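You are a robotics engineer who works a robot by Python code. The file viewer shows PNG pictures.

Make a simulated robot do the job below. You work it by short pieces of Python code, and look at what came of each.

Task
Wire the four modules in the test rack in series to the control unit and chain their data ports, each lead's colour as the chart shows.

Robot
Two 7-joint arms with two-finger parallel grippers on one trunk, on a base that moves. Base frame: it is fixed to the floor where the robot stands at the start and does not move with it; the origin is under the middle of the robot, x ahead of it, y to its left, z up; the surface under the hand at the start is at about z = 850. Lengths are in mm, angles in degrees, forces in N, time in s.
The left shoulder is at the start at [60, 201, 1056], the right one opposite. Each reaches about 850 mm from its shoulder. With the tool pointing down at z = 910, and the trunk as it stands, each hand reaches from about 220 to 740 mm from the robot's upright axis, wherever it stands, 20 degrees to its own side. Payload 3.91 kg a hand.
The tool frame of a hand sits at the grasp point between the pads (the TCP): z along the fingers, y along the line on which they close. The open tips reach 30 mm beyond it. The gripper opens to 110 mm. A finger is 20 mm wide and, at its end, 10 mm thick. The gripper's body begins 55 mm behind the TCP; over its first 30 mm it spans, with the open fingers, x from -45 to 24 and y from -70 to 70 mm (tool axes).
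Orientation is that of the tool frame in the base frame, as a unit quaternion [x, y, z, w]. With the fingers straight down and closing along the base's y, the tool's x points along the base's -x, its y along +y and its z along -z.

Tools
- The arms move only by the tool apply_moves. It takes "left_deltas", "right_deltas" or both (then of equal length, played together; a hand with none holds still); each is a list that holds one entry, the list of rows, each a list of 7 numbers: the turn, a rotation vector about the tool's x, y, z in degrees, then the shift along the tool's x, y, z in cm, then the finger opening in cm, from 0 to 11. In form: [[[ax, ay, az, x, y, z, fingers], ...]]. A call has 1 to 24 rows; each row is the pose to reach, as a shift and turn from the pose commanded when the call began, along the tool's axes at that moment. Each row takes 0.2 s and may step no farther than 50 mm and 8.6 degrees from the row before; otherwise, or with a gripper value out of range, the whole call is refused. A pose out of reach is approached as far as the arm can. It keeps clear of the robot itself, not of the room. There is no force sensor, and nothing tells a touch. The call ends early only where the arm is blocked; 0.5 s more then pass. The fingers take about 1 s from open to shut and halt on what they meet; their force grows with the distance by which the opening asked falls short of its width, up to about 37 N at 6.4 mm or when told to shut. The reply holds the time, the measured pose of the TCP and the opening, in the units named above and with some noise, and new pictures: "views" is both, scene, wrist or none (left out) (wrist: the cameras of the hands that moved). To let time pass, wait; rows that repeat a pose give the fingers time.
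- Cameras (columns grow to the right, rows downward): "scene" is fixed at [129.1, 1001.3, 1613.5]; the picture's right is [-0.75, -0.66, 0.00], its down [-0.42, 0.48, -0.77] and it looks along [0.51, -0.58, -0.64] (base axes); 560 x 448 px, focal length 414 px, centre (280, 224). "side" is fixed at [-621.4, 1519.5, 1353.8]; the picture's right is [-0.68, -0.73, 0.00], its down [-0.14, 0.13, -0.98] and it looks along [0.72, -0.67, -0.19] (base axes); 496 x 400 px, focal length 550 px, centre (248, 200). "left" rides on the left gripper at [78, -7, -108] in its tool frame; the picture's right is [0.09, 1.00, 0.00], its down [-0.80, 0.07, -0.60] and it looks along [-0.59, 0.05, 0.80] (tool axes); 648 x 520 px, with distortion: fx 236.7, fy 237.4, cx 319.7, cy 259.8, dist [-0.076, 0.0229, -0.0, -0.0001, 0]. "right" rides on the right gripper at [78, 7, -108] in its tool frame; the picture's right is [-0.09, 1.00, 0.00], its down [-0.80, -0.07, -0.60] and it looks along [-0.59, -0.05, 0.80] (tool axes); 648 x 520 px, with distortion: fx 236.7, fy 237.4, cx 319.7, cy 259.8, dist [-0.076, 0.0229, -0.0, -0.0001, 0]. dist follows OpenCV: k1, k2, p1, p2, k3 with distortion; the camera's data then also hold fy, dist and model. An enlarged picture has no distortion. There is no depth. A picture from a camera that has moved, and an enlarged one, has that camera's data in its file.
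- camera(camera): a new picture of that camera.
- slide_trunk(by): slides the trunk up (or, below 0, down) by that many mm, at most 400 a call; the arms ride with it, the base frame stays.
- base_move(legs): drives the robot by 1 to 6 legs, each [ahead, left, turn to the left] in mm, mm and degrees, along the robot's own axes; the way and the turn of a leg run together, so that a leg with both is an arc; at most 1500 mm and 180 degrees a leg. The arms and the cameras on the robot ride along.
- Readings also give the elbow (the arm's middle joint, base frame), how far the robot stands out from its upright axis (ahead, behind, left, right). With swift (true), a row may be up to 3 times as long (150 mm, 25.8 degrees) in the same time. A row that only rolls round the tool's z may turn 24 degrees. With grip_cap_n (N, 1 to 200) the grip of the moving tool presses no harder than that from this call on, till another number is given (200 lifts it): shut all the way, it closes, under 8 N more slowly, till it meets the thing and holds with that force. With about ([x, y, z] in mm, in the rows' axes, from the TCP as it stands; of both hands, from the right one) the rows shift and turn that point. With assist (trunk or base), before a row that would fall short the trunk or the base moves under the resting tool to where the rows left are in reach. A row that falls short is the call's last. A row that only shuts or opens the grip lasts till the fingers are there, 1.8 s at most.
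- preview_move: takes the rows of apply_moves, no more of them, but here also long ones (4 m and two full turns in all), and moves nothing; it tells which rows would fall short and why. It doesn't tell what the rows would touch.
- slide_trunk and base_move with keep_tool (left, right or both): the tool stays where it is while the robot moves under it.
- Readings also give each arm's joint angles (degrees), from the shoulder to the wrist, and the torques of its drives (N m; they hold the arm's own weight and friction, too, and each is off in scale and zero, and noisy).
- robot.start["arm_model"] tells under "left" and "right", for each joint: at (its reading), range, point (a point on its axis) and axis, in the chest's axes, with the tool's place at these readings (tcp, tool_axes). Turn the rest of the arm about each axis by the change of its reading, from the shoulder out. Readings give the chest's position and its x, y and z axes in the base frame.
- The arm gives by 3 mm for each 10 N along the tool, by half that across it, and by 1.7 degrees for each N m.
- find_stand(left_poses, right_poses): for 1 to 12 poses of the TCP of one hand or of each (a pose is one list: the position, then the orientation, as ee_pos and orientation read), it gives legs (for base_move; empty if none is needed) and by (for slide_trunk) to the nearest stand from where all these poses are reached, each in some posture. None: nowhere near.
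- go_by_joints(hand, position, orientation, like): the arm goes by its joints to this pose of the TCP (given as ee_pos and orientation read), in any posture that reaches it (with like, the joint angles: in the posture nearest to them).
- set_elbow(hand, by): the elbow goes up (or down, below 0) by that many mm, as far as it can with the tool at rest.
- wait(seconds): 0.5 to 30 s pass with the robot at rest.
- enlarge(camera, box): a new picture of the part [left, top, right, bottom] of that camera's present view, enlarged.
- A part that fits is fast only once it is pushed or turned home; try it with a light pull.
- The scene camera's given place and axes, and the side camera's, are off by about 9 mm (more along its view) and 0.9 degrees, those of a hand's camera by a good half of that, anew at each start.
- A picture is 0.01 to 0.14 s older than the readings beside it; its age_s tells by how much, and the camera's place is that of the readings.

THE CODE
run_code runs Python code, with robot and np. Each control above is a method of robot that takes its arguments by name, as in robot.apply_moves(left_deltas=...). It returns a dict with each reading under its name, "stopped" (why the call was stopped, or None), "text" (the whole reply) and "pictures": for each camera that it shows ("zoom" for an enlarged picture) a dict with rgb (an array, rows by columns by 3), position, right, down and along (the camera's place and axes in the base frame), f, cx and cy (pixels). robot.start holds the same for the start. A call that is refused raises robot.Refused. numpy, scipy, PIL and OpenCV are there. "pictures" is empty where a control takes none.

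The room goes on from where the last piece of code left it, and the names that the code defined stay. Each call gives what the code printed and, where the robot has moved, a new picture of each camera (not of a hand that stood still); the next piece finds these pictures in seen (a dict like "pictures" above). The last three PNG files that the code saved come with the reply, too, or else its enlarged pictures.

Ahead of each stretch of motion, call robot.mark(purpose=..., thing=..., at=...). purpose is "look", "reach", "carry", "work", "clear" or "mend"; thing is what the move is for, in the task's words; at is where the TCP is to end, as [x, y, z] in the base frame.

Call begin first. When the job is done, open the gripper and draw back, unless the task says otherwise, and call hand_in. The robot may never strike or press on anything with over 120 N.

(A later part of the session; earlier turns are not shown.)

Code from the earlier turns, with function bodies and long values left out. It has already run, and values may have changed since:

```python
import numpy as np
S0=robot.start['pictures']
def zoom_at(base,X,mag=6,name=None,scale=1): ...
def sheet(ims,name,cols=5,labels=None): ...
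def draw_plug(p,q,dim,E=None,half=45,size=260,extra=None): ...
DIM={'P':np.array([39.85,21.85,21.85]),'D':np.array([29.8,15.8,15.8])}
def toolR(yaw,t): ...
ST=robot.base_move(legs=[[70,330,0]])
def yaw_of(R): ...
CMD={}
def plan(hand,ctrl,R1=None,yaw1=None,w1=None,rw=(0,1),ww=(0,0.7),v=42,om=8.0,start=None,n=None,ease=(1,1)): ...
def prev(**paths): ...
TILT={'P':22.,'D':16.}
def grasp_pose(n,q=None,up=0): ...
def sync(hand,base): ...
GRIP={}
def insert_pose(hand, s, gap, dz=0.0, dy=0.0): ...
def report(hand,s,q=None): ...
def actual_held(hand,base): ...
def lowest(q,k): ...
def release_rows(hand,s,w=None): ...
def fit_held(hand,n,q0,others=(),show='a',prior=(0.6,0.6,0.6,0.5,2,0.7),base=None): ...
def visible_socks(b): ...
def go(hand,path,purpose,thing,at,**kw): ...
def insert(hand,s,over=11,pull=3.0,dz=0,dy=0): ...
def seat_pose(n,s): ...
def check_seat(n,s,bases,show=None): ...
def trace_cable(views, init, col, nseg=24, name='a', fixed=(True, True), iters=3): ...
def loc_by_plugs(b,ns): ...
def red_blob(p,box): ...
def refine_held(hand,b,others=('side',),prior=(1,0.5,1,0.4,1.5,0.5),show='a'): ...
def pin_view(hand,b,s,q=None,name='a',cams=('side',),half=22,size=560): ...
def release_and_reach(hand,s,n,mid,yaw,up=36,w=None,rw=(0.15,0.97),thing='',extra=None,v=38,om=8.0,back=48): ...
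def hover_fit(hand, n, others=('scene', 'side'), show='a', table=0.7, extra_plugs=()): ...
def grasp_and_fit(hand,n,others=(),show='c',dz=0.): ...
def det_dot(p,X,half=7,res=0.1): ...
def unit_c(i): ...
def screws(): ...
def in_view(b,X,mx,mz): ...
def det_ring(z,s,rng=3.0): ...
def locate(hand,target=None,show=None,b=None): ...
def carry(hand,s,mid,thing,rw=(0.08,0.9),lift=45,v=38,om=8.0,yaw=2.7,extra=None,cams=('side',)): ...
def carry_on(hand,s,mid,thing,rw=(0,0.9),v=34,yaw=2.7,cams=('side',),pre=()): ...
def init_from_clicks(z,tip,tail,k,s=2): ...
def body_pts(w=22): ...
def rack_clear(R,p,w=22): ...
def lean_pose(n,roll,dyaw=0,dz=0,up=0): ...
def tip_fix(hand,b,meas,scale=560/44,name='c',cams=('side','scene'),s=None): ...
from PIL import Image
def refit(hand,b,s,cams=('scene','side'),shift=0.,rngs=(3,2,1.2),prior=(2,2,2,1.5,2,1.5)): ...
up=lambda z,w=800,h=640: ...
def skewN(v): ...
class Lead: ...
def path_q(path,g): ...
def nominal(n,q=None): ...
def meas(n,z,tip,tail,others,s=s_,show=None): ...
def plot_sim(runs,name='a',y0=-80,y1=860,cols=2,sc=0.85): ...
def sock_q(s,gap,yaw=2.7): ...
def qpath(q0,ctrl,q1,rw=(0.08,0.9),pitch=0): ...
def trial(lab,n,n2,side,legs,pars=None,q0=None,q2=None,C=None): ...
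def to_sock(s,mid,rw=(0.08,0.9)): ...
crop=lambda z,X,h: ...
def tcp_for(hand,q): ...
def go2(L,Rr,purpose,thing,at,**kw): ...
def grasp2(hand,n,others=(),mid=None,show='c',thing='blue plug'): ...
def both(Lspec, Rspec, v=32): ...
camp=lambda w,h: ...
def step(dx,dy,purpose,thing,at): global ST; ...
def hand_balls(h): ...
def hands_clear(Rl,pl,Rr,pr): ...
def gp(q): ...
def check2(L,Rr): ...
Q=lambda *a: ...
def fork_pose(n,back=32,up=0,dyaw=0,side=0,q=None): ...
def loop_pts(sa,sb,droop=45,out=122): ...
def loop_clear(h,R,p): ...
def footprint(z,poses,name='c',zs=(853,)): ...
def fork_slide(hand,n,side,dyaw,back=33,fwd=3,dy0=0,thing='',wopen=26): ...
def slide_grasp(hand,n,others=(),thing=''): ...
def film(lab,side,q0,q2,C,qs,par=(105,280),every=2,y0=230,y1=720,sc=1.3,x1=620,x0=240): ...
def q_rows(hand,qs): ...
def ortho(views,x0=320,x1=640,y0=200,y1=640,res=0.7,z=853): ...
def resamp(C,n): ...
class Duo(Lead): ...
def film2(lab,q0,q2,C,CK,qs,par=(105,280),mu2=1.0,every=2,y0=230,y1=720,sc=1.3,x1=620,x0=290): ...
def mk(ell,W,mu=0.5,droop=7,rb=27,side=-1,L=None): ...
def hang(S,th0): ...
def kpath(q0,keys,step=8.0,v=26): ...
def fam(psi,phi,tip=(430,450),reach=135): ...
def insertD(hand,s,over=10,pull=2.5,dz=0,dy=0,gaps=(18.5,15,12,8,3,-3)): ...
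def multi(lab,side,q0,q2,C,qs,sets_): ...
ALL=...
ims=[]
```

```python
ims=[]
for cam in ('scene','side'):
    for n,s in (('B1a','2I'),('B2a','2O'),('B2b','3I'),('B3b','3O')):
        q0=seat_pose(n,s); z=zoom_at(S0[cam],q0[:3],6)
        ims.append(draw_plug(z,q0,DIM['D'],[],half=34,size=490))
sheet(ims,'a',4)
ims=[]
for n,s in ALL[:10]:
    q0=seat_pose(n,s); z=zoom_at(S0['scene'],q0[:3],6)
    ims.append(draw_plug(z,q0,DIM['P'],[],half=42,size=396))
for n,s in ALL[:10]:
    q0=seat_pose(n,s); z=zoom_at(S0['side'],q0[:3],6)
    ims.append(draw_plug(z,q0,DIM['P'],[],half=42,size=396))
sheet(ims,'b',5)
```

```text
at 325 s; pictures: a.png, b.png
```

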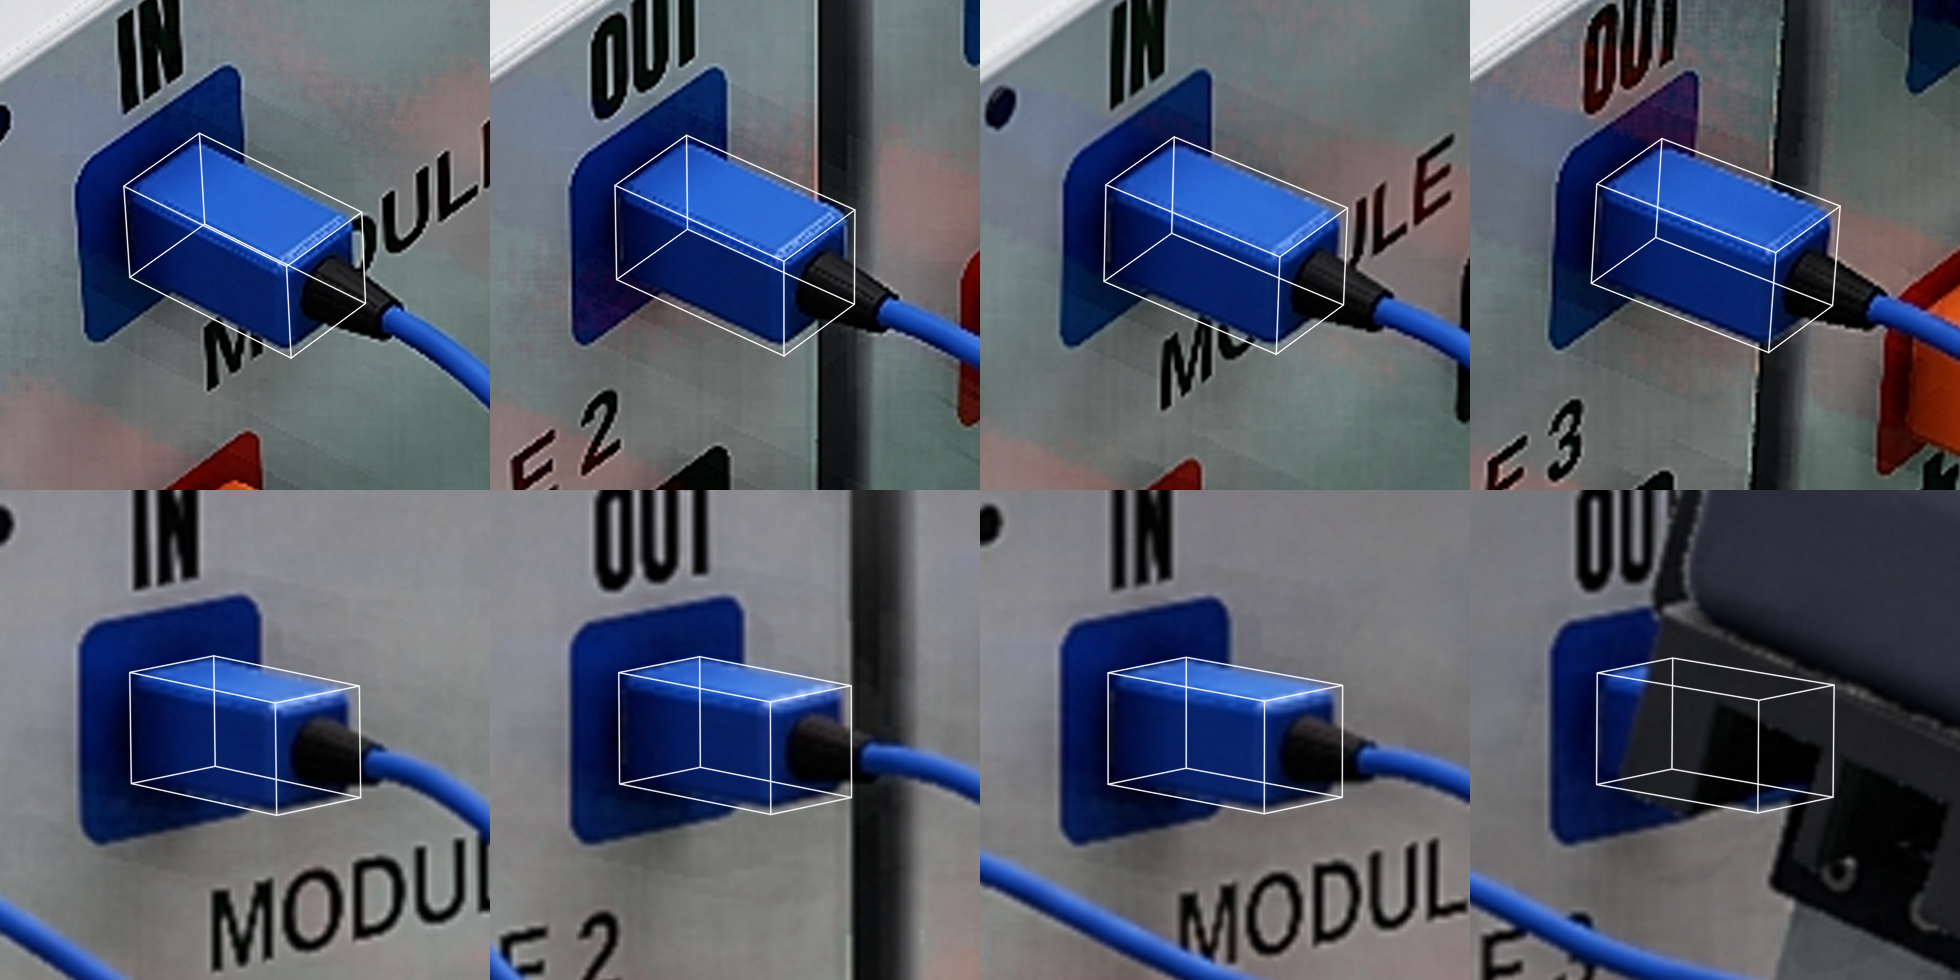

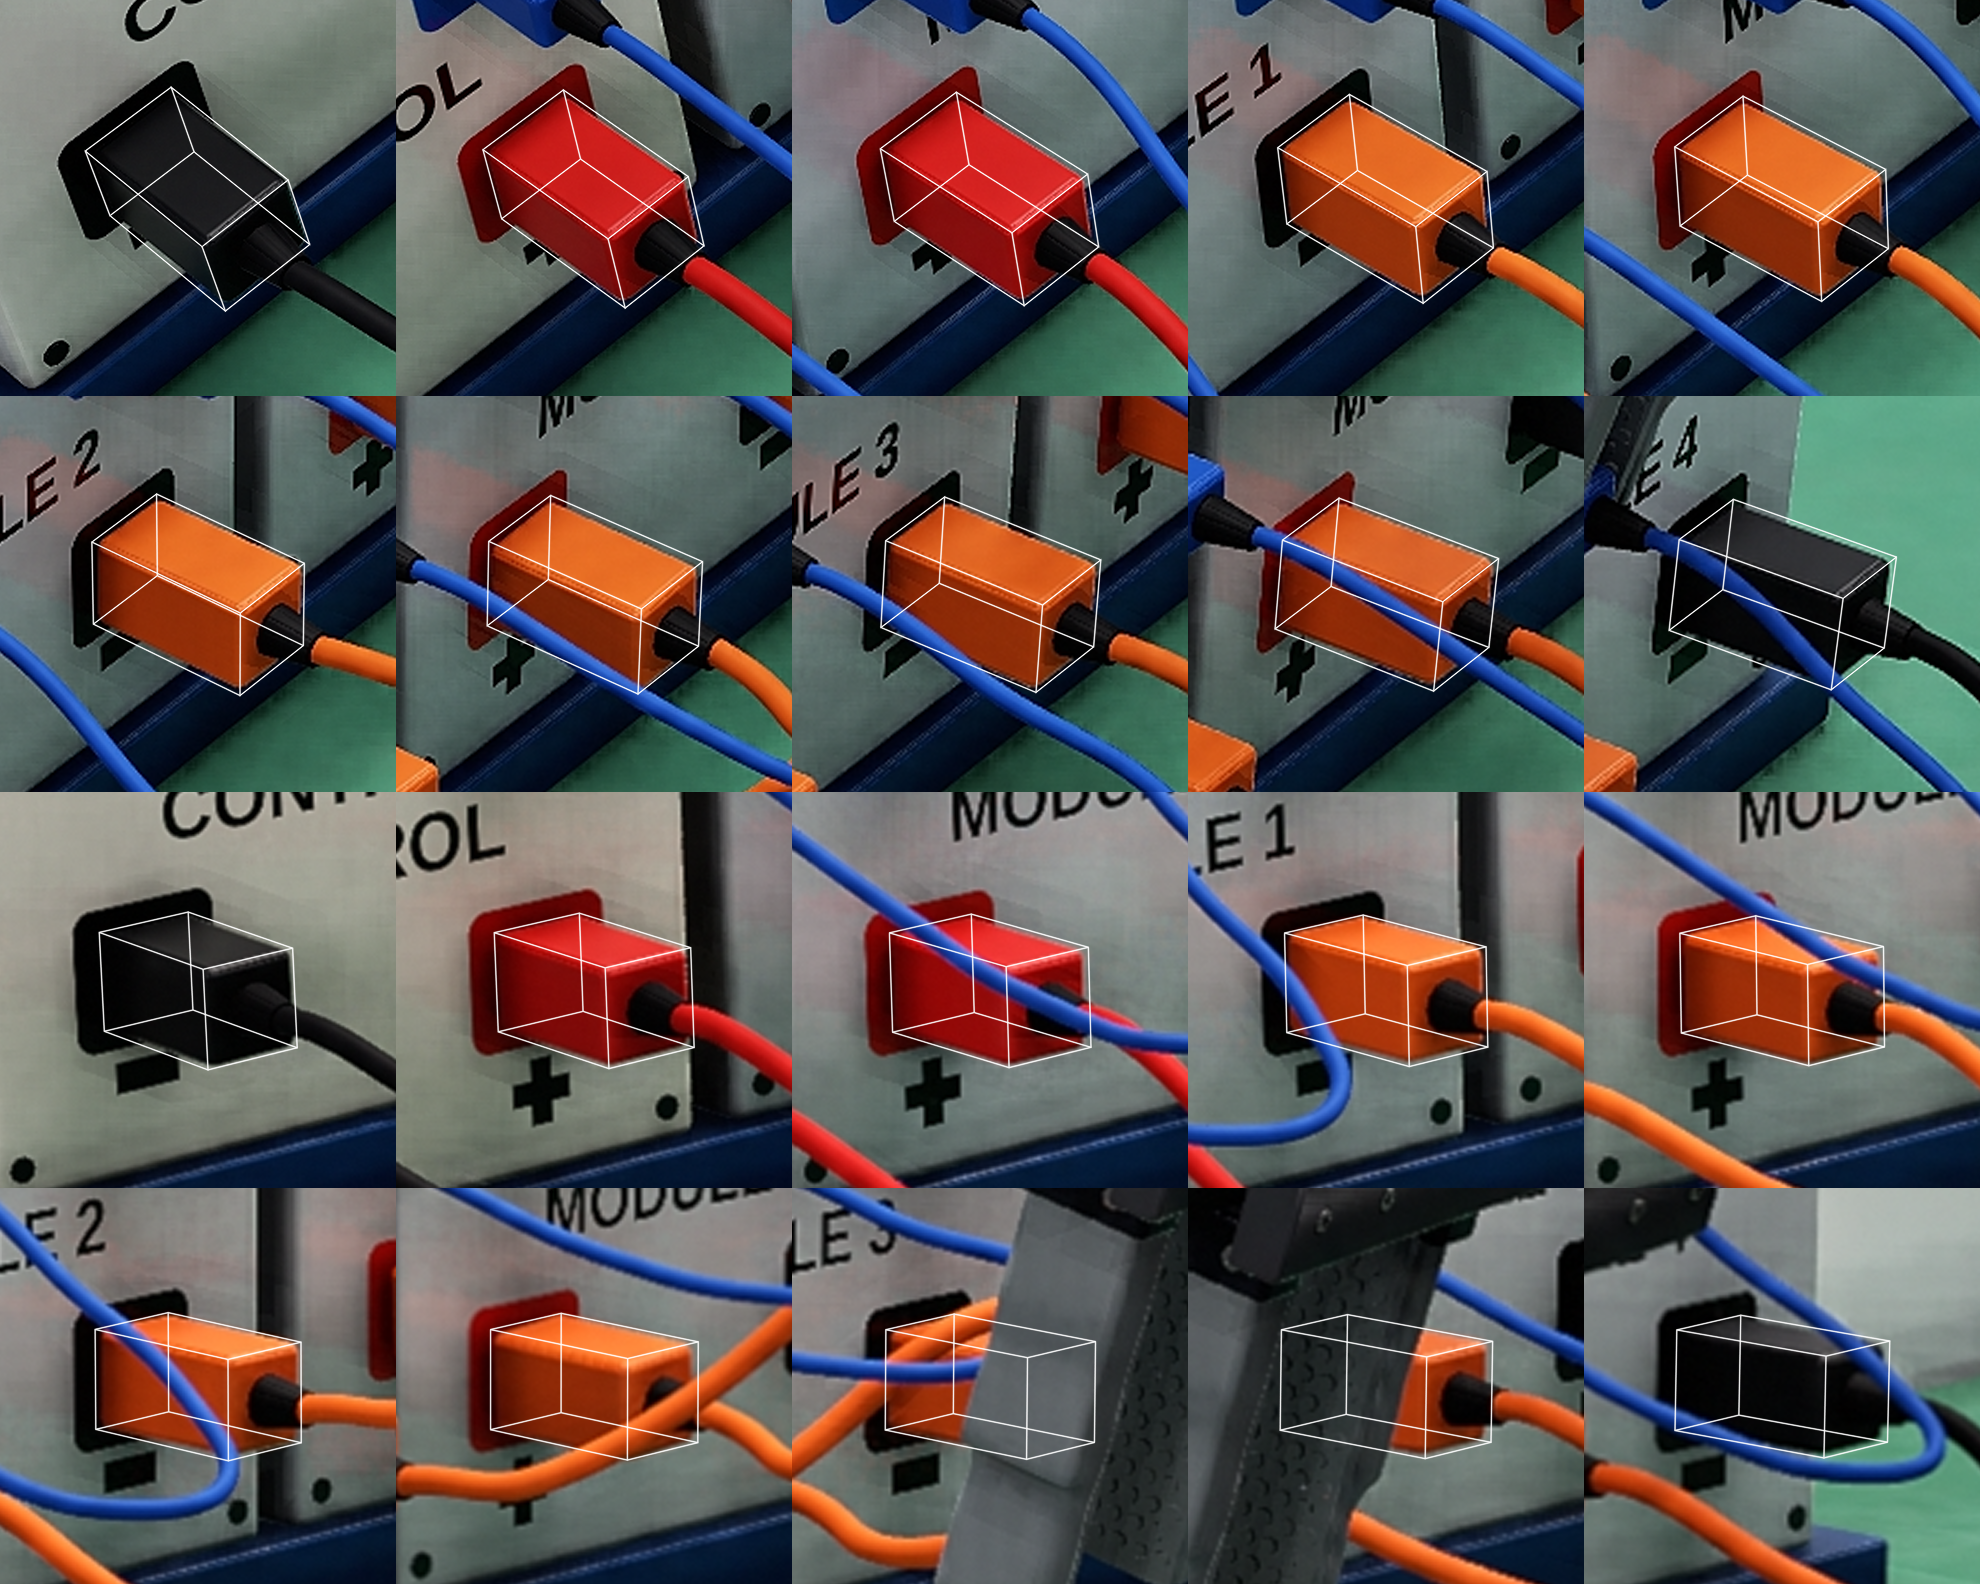

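```python
GRIP['left']=dict(n='B4b',R=np.linalg.inv(toolR(0,TILT['D'])),t=np.array([-3.3,0,27.7]))
Rg,pg=insert_pose('left','1I',1.0); print(pg,yaw_of(Rg),Rg[:,2],grasp_pose('B4b',seat_pose('B4b','1I')))
ph=pg-Rg[:,2]*42
rel=release_rows('right','4I'); s0=rel[-1]; zt=s0['R'][:,2]
pe=np.array([430,-70,1050.]); Re=toolR(-5,16)
Rr=rel+plan('right',[s0['p']-zt*50,s0['p']-zt*66+np.array([-70,-18,4.]),pe],Re,start=s0,v=40,w1=40,rw=(0.3,1))
L=[dict(CMD['left'])]*3+plan('left',[np.array([540,490,1052.]),ph+np.array([-35,-6,10.]),ph],Rg,v=38,w1=30)
print(len(L),len(Rr))
for a in L: print(a['p'].round(),round(a['yaw']),round(a['w']))
for a in Rr: print(a['p'].round(),round(a['yaw']),round(a['w']))
r=prev(left=L,right=Rr)
```

```text
[ 714.97  584.39 1004.76] 2.716293038266764 [ 0.28  0.01 -0.96] (array([[-0.96, -0.05,  0.28],
       [-0.05,  1.  ,  0.01],
       [-0.28,  0.  , -0.96]]), array([ 715.32,  584.41, 1004.74]))
14 13
[ 410.  420. 1010.] 15 36
[ 410.  420. 1010.] 15 36
[ 410.  420. 1010.] 15 36
[ 424.  428. 1015.] 15 36
[ 451.  442. 1022.] 14 35
[ 482.  460. 1030.] 13 34
[ 513.  478. 1036.] 11 33
[ 544.  497. 1041.] 9 32
[ 575.  516. 1045.] 8 31
[ 606.  534. 1048.] 6 30
[ 638.  553. 1050.] 5 30
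[ 670.  570. 1049.] 4 30
[ 693.  581. 1047.] 3 30
[ 703.  584. 1045.] 3 30
[ 742.   15. 1005.] 3 0
[ 742.   15. 1005.] 3 30
[ 735.   14. 1020.] 3 30
[ 712.    9. 1039.] 3 32
[ 678.    1. 1051.] 3 33
[ 643.   -9. 1056.] 2 35
[ 607.  -19. 1059.] 1 37
[ 572.  -29. 1059.] 0 39
[ 536.  -39. 1058.] -1 40
[ 501.  -49. 1056.] -3 40
[ 465.  -60. 1053.] -4 40
[ 441.  -67. 1051.] -5 40
[ 430.  -70. 1050.] -5 40
{'left': 14, 'right': 14} every row is in reach
at 325 s; pictures: scene, side
```

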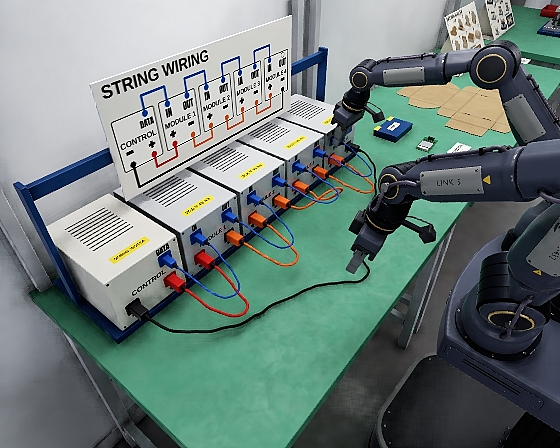

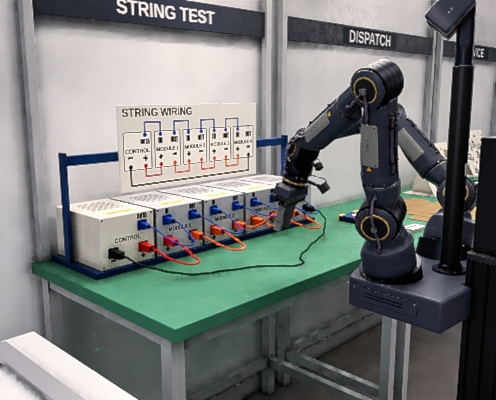

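```python
r=go2(L,Rr,'mend','blue plug standing proud in module 1 IN',ph)
print(ST['stopped'])
b=locate('left'); sync('left',b)
q1=check_seat('B4b','1I',[b,S0['scene'],S0['side']],show='c')
check_seat('B3a','4I',[S0['scene'],S0['side']]); check_seat('B3b','3O',[S0['scene'],S0['side']])
```

```text
{'left': 14, 'right': 14} every row is in reach
t=328.7 left rows=14 pos=[ 705.1  586.1 1044.1] err=[ 1.7   2.25 -1.04] rot err=[ 0.2   0.13 -0.03] w=29.7 q=[ 24.  41.  17.  50. -29.  70.  -8.] chest z=1054.2
t=328.7 right rows=14 pos=[ 431.  -71. 1050.] err=[ 1. -1.  0.] rot err=[ 0.39 -0.13  0.54] w=39.9 q=[-37.  -7. -24. 124. -33.  55.  32.] chest z=1054.2
None
left103 [-0.11 -0.02 -0.02 -0.95  0.19 -0.26] sd [0.35 0.49 0.33] {'s0Lt': 0.3, 's0Rt': 0.6, 's0Rb': 0.2, 's1Lb': 0.1, 's1Rt': 0.1, 's2Lt': 0.2, 's2Lb': 0.1}
sync left [1.67 1.23 0.44] [ 0.03  0.09 -0.06]
1I offset from seated (N,U,z) [-0.45 -0.18  0.12] angles [-0.26  0.14 -0.69] inliers 91
4I offset from seated (N,U,z) [0.24 0.14 0.27] angles [-0.    0.34  0.95] inliers 64
3O offset from seated (N,U,z) [0.18 0.   0.11] angles [0.05 0.23 1.18] inliers 35
at 329 s; pictures: scene, right, left, side, c.png
```

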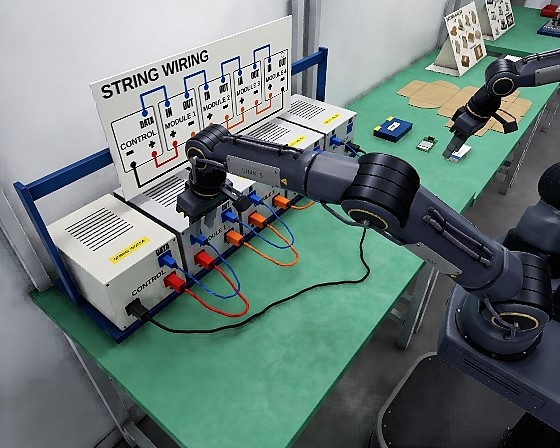

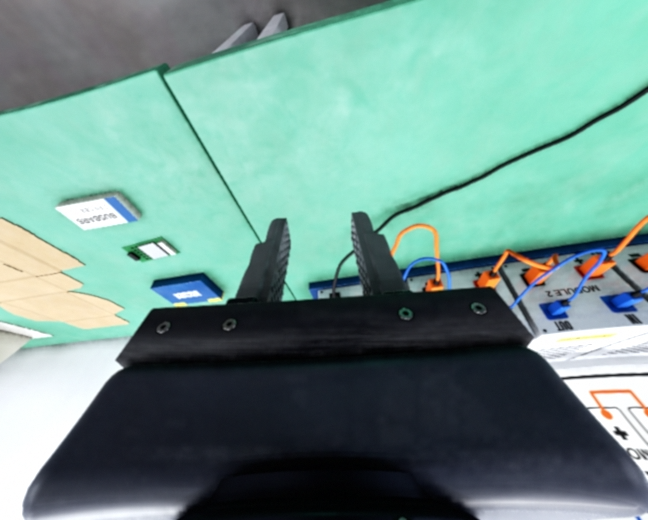

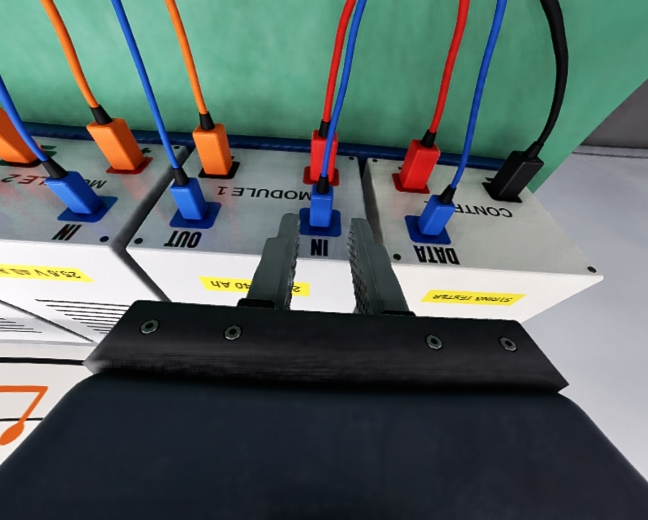

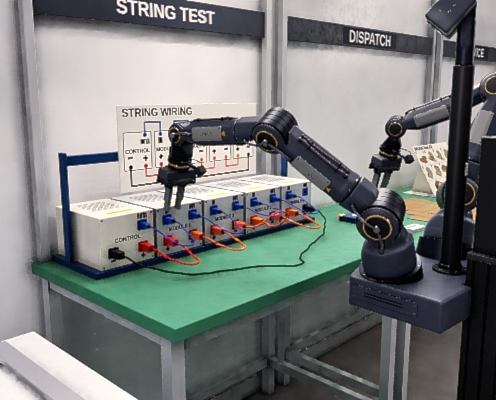

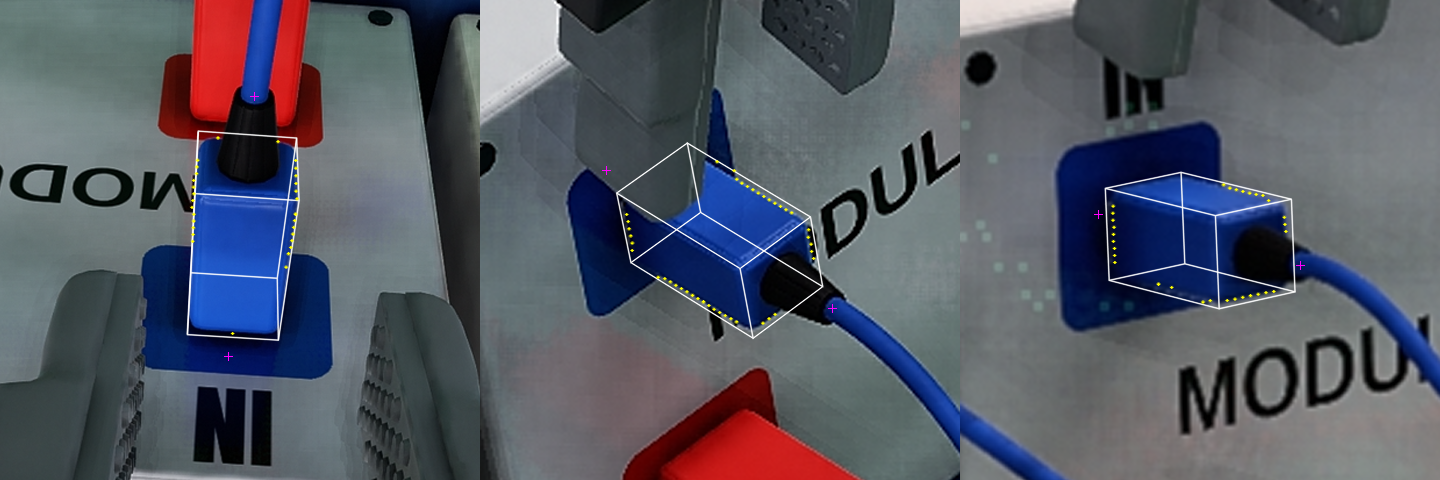

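```python
Rg,pg=insert_pose('left','1I',0.9)
path=plan('left',[pg-Rg[:,2]*20,pg],Rg,v=16)
path=path+[path[-1],dict(path[-1],w=0)]
for g in (-4,-10,-10,-4,-0.5):
    R,p=insert_pose('left','1I',g); path.append(dict(R=R,p=p,w=0,yaw=yaw_of(R)))
go('left',path,'mend','press the blue plug fully home in module 1 IN',insert_pose('left','1I',0.3)[1],blend=0)
print(ST['stopped'],ST['left_width'])
b=locate('left'); q=actual_held('left',b); report('left','1I',q)
q1=check_seat('B4b','1I',[b,S0['scene'],S0['side']],show='c')
```

```text
{'left': 12} every row is in reach
t=332.7 left rows=12 pos=[ 717.2  584.6 1004.1] err=[ 0.74  0.13 -0.66] rot err=[-0.06  0.24  0.17] w=14.6 q=[ 24.  44.  16.  52. -29.  66.  -7.] chest z=1054.2
None 14.6
left104 [ 0.   -0.04  0.01 -0.7   0.66 -0.07] sd [0.35 0.51 0.34] {'s0Rt': 0.5, 's0Rb': 0.2, 's1Lb': 0.1, 's1Rt': 0.1, 's2Lt': 0.1, 's2Lb': 0.2}
tool vs cmd (N,U,z) [-1.24  0.29  0.21] [-0.05  0.06  0.02]
tip (N,U,z) [12.23  0.28  0.17] front [-0.77  0.28  0.19] ang [ 0.02  0.07 -0.04]
1I offset from seated (N,U,z) [0.32 0.33 0.4 ] angles [ 0.15 -0.09 -1.51] inliers 68
at 333 s; pictures: scene, left, side, c.png
```

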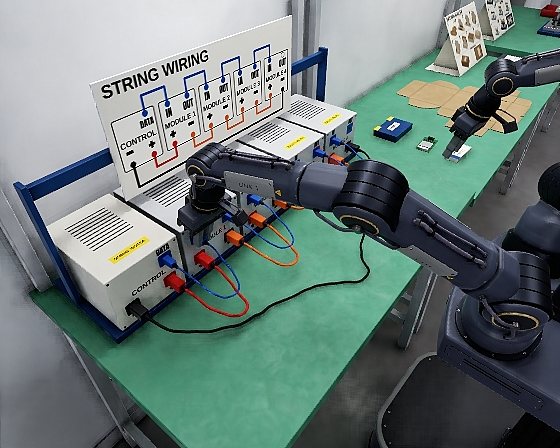

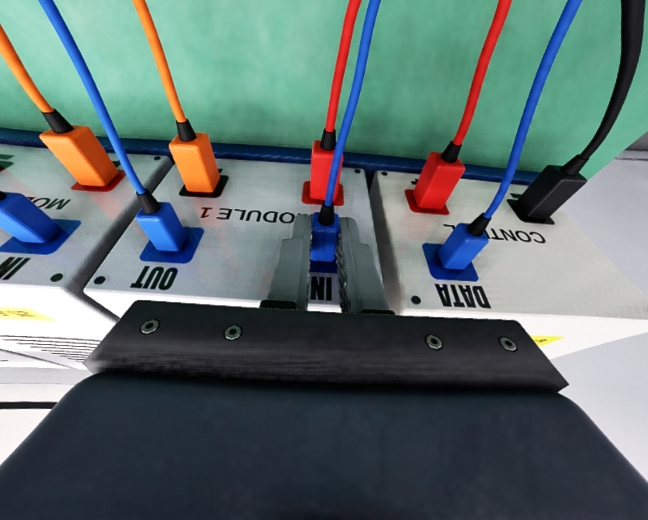

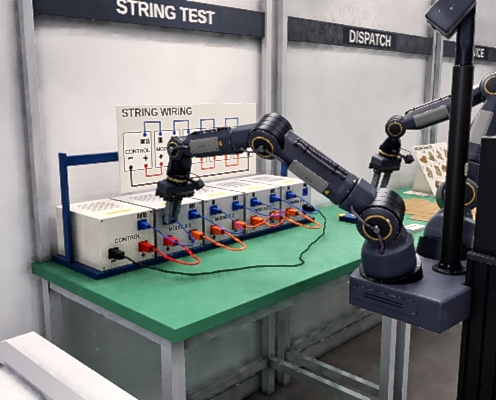

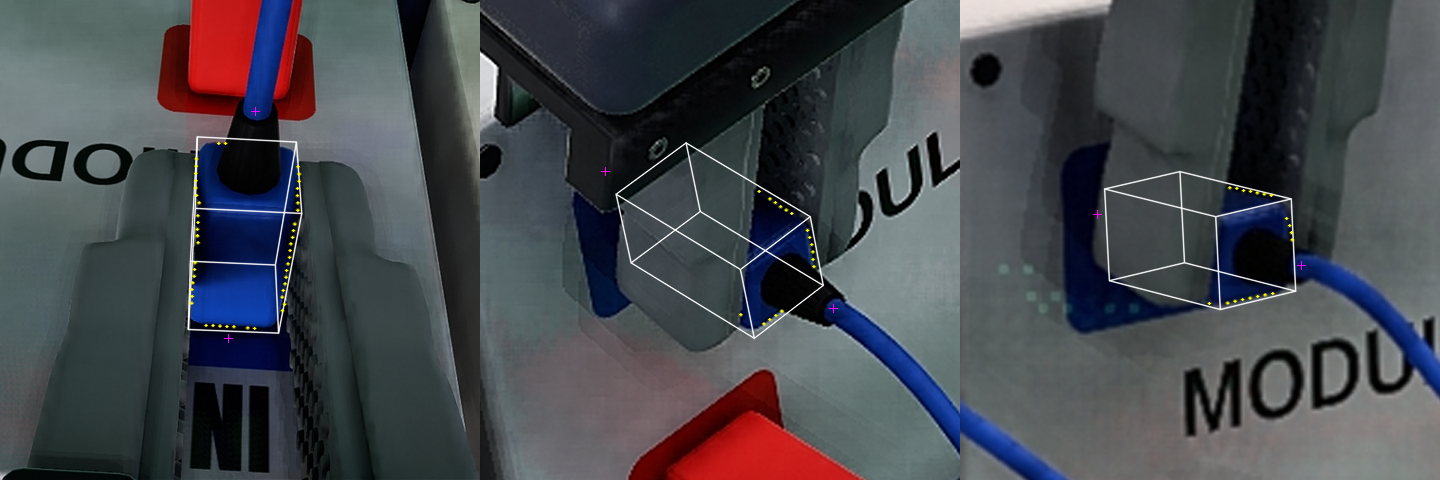

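```python
R,p=insert_pose('left','1I',0.3); a=dict(R=R,p=p,w=0,yaw=yaw_of(R)); s0=dict(a,w=30.); zt=R[:,2]
pe=np.array([390,440,1090.]); Re=toolR(10,16)
L=[a,s0]+plan('left',[p-zt*50,p-zt*68+np.array([-70,-25,8.]),pe],Re,start=s0,v=40,w1=40,rw=(0.3,1))
for w_ in L: print(w_['p'].round(),round(w_['w']))
go('left',L,'clear','wired test rack',pe)
print(ST['stopped'],ST['left_width'],ST['right_width'])
for n,s in ALL:
    bs=[S0['scene']]+([S0['side']] if s[0] in 'C12' or s in('3+','3I') else [])
    try: check_seat(n,s,bs)
    except Exception as e: print(s,'err',e)
z1=zoom_at(S0['scene'],np.array([700,380,990.]),1.7); z2=zoom_at(S0['side'],np.array([720,380,1020.]),2.0)
sheet([up(z1,990,792),up(z2,990,792)],'a',2)
```

```text
[ 716.  584. 1005.] 0
[ 716.  584. 1005.] 30
[ 709.  583. 1020.] 30
[ 687.  576. 1041.] 31
[ 655.  564. 1055.] 33
[ 622.  550. 1065.] 34
[ 589.  536. 1071.] 36
[ 556.  520. 1076.] 38
[ 522.  505. 1080.] 39
[ 489.  489. 1083.] 40
[ 456.  473. 1086.] 40
[ 423.  456. 1088.] 40
[ 400.  445. 1089.] 40
[ 390.  440. 1090.] 40
{'left': 14} every row is in reach
t=336.4 left rows=14 pos=[ 390.   441.3 1090.5] err=[0.  1.3 0.5] rot err=[ 0.01 -0.28 -0.04] w=39.7 q=[ 24. -20.  20. 123. -16.  59.   9.] chest z=1054.3
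None 39.7 39.9
C- offset from seated (N,U,z) [ 0.25 -0.19  0.02] angles [-0.04 -0.   -0.69] inliers 82
C+ offset from seated (N,U,z) [-0.03  0.17  0.13] angles [-0.74  0.82 -0.24] inliers 119
1+ offset from seated (N,U,z) [ 0.13  0.23 -0.05] angles [-0.79  0.6   0.26] inliers 112
1- offset from seated (N,U,z) [0.23 0.13 0.39] angles [ 0.38 -0.25  0.59] inliers 122
2+ offset from seated (N,U,z) [-0.13  0.22 -0.02] angles [-0.22  0.26 -0.1 ] inliers 102
2- offset from seated (N,U,z) [0.04 0.02 0.36] angles [0.44 0.07 0.86] inliers 130
3+ offset from seated (N,U,z) [-0.37  0.61 -0.01] angles [-0.26  0.15 -2.55] inliers 83
3- offset from seated (N,U,z) [ 0.08  0.1  -0.09] angles [ 0.03 -0.37  0.27] inliers 53
4+ offset from seated (N,U,z) [ 0.04 -0.06  0.07] angles [-0.04 -0.02  0.84] inliers 63
4- offset from seated (N,U,z) [ 0.58  0.05 -0.12] angles [-0.11 -0.18  2.77] inliers 65
CD offset from seated (N,U,z) [ 0.37  0.4  -0.06] angles [-0.27  0.   -0.87] inliers 49
1I offset from seated (N,U,z) [0.56 0.27 0.19] angles [-0.13  0.17 -1.08] inliers 50
1O offset from seated (N,U,z) [0.27 0.16 0.07] angles [-0.36  0.14 -1.32] inliers 56
2I offset from seated (N,U,z) [0.47 0.27 0.02] angles [-0.22  0.11 -0.38] inliers 57
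2O offset from seated (N,U,z) [0.28 0.02 0.24] angles [-0.18  0.5  -0.47] inliers 60
3I offset from seated (N,U,z) [0.04 0.1  0.15] angles [-0.25  0.27  0.22] inliers 69
3O offset from seated (N,U,z) [ 0.28  0.03 -0.06] angles [-0.06  0.02 -0.93] inliers 39
4I offset from seated (N,U,z) [ 0.25 -0.07  0.1 ] angles [0.05 0.1  0.72] inliers 42
at 336 s; pictures: scene, left, side, a.png
```

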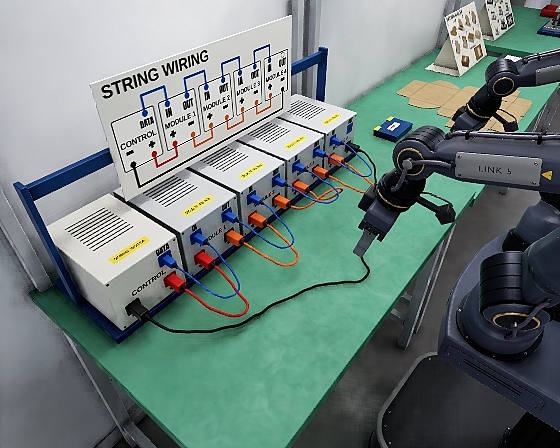

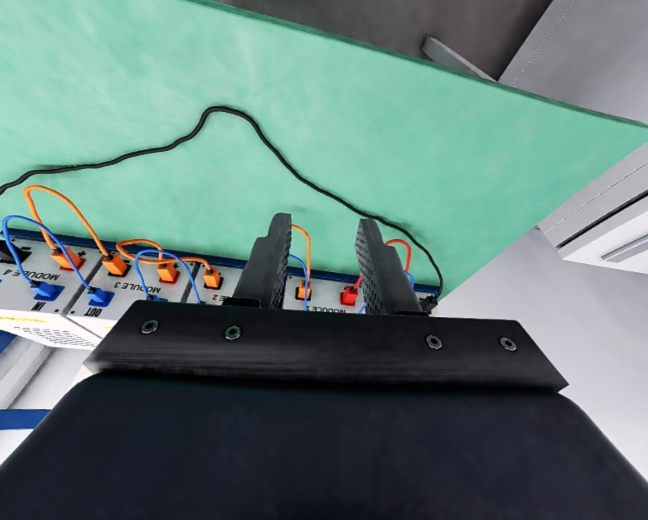

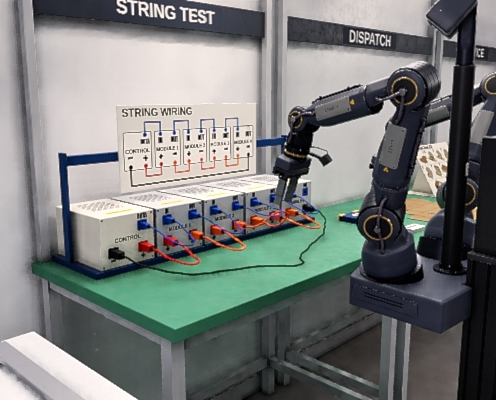

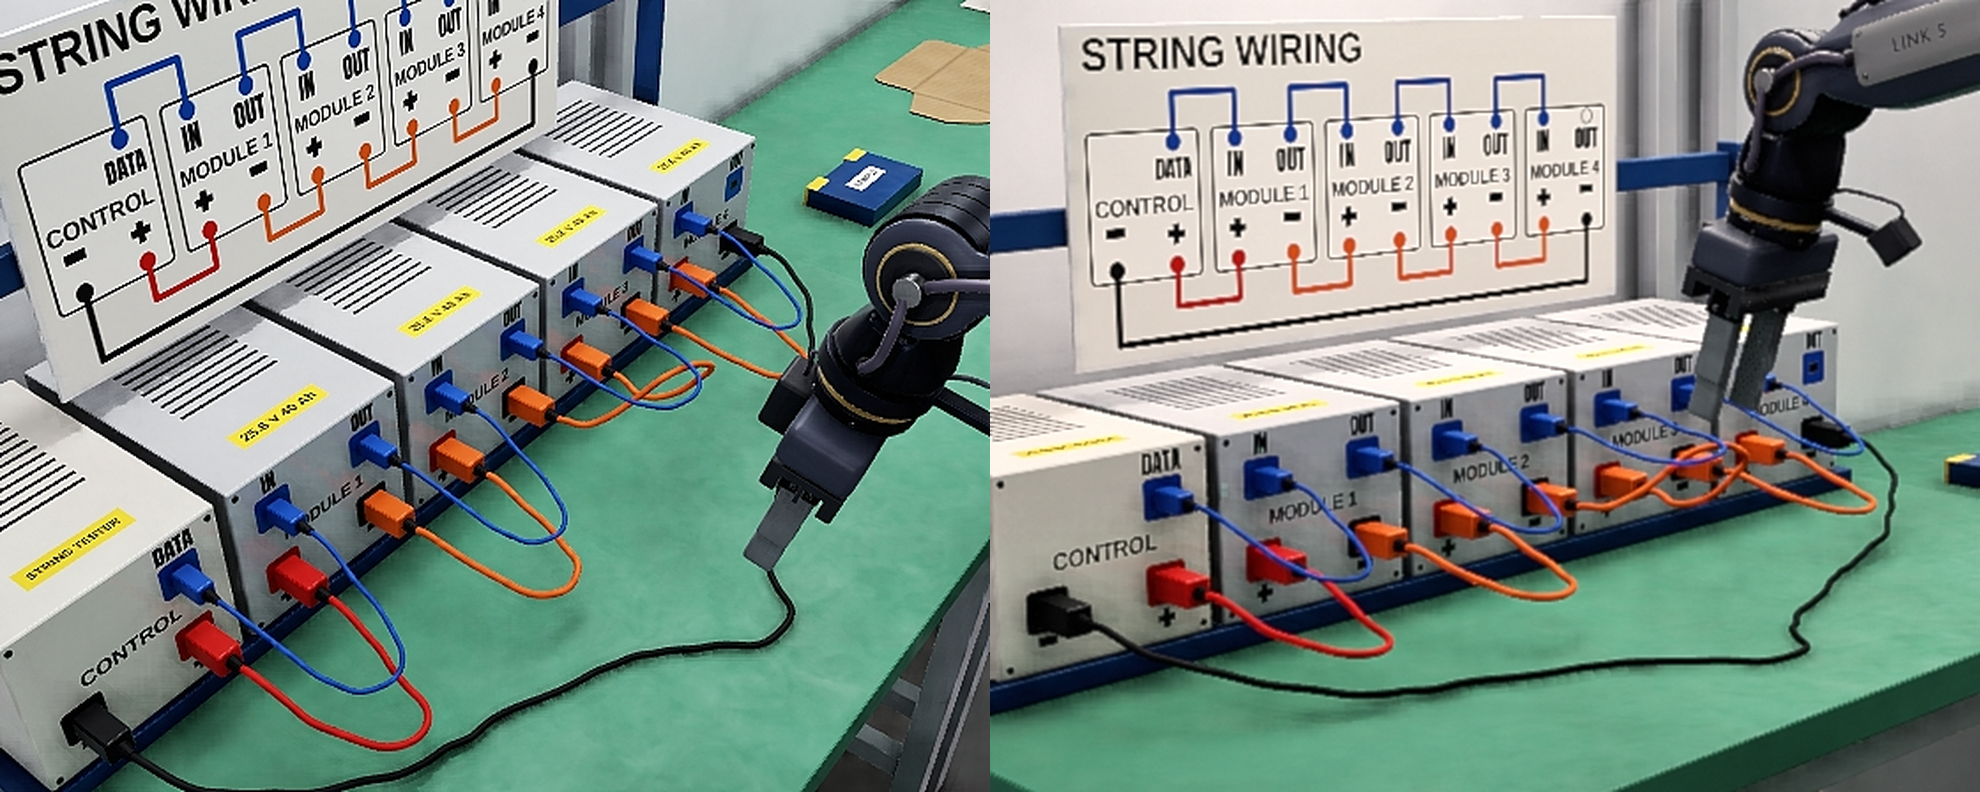

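```python
a0=robot.start['pictures']['scene']['rgb']; a1=robot.camera(camera='scene')['pictures']['scene']['rgb']
f=lambda a:np.array(Image.fromarray(np.asarray(a,np.uint8)).resize((990,792),Image.LANCZOS))
sheet([f(a0),f(a1)],'a',2)
```

```text
at 336 s; pictures: a.png
```

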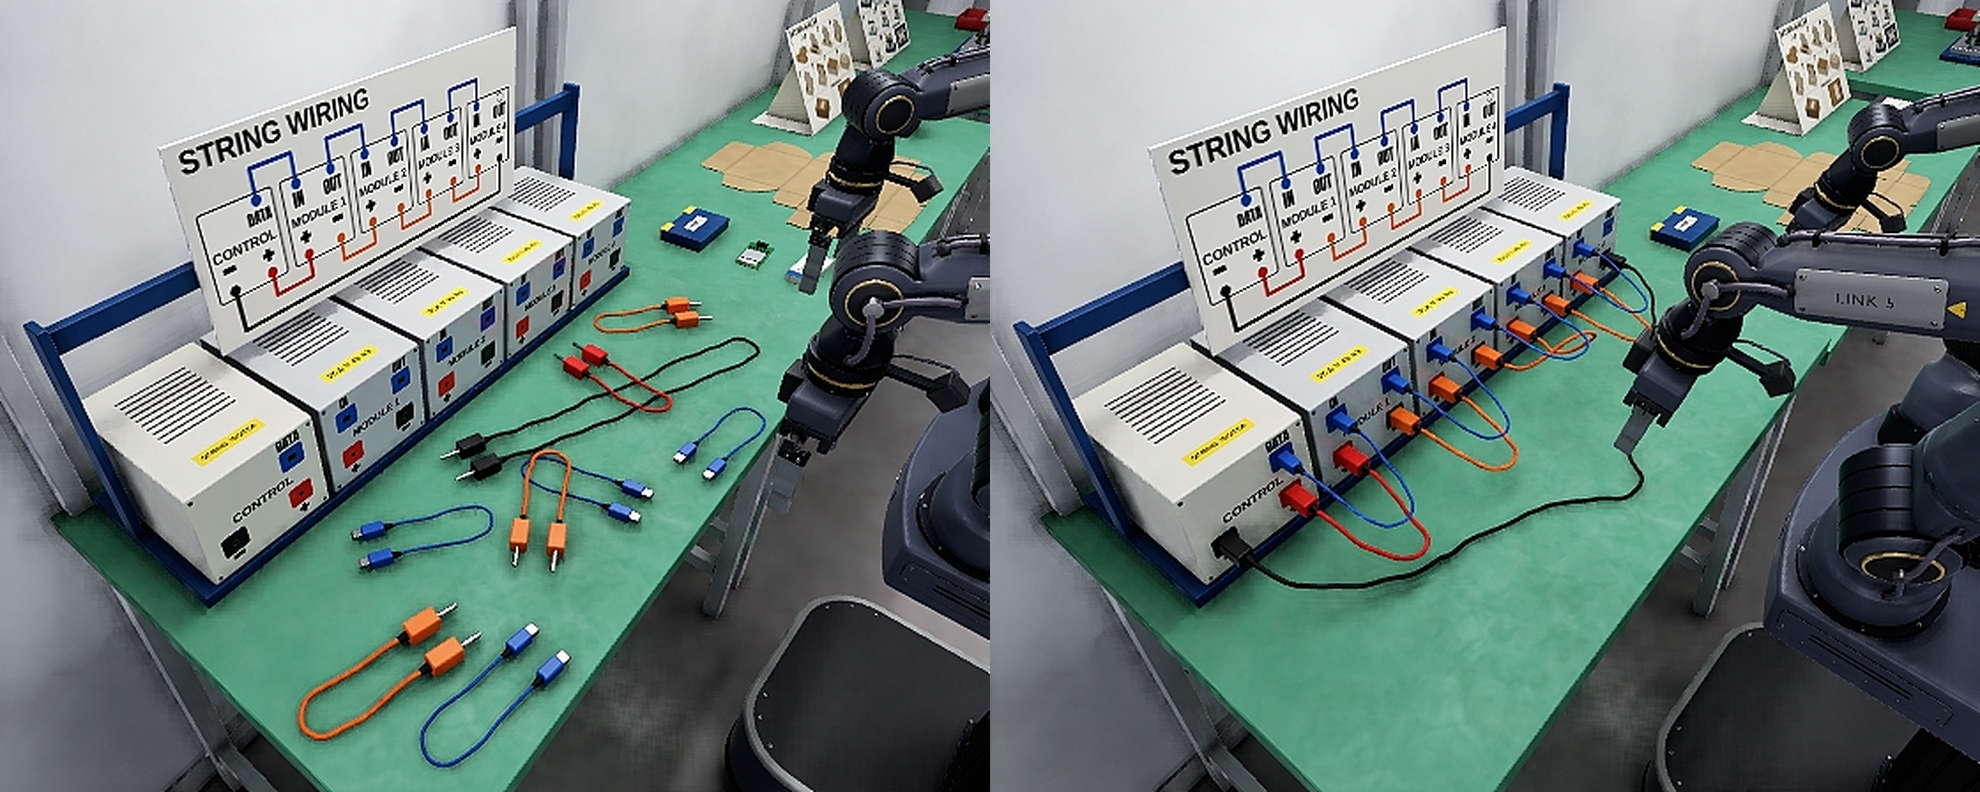

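Request:
hand_in()

```text
Handed in.
```

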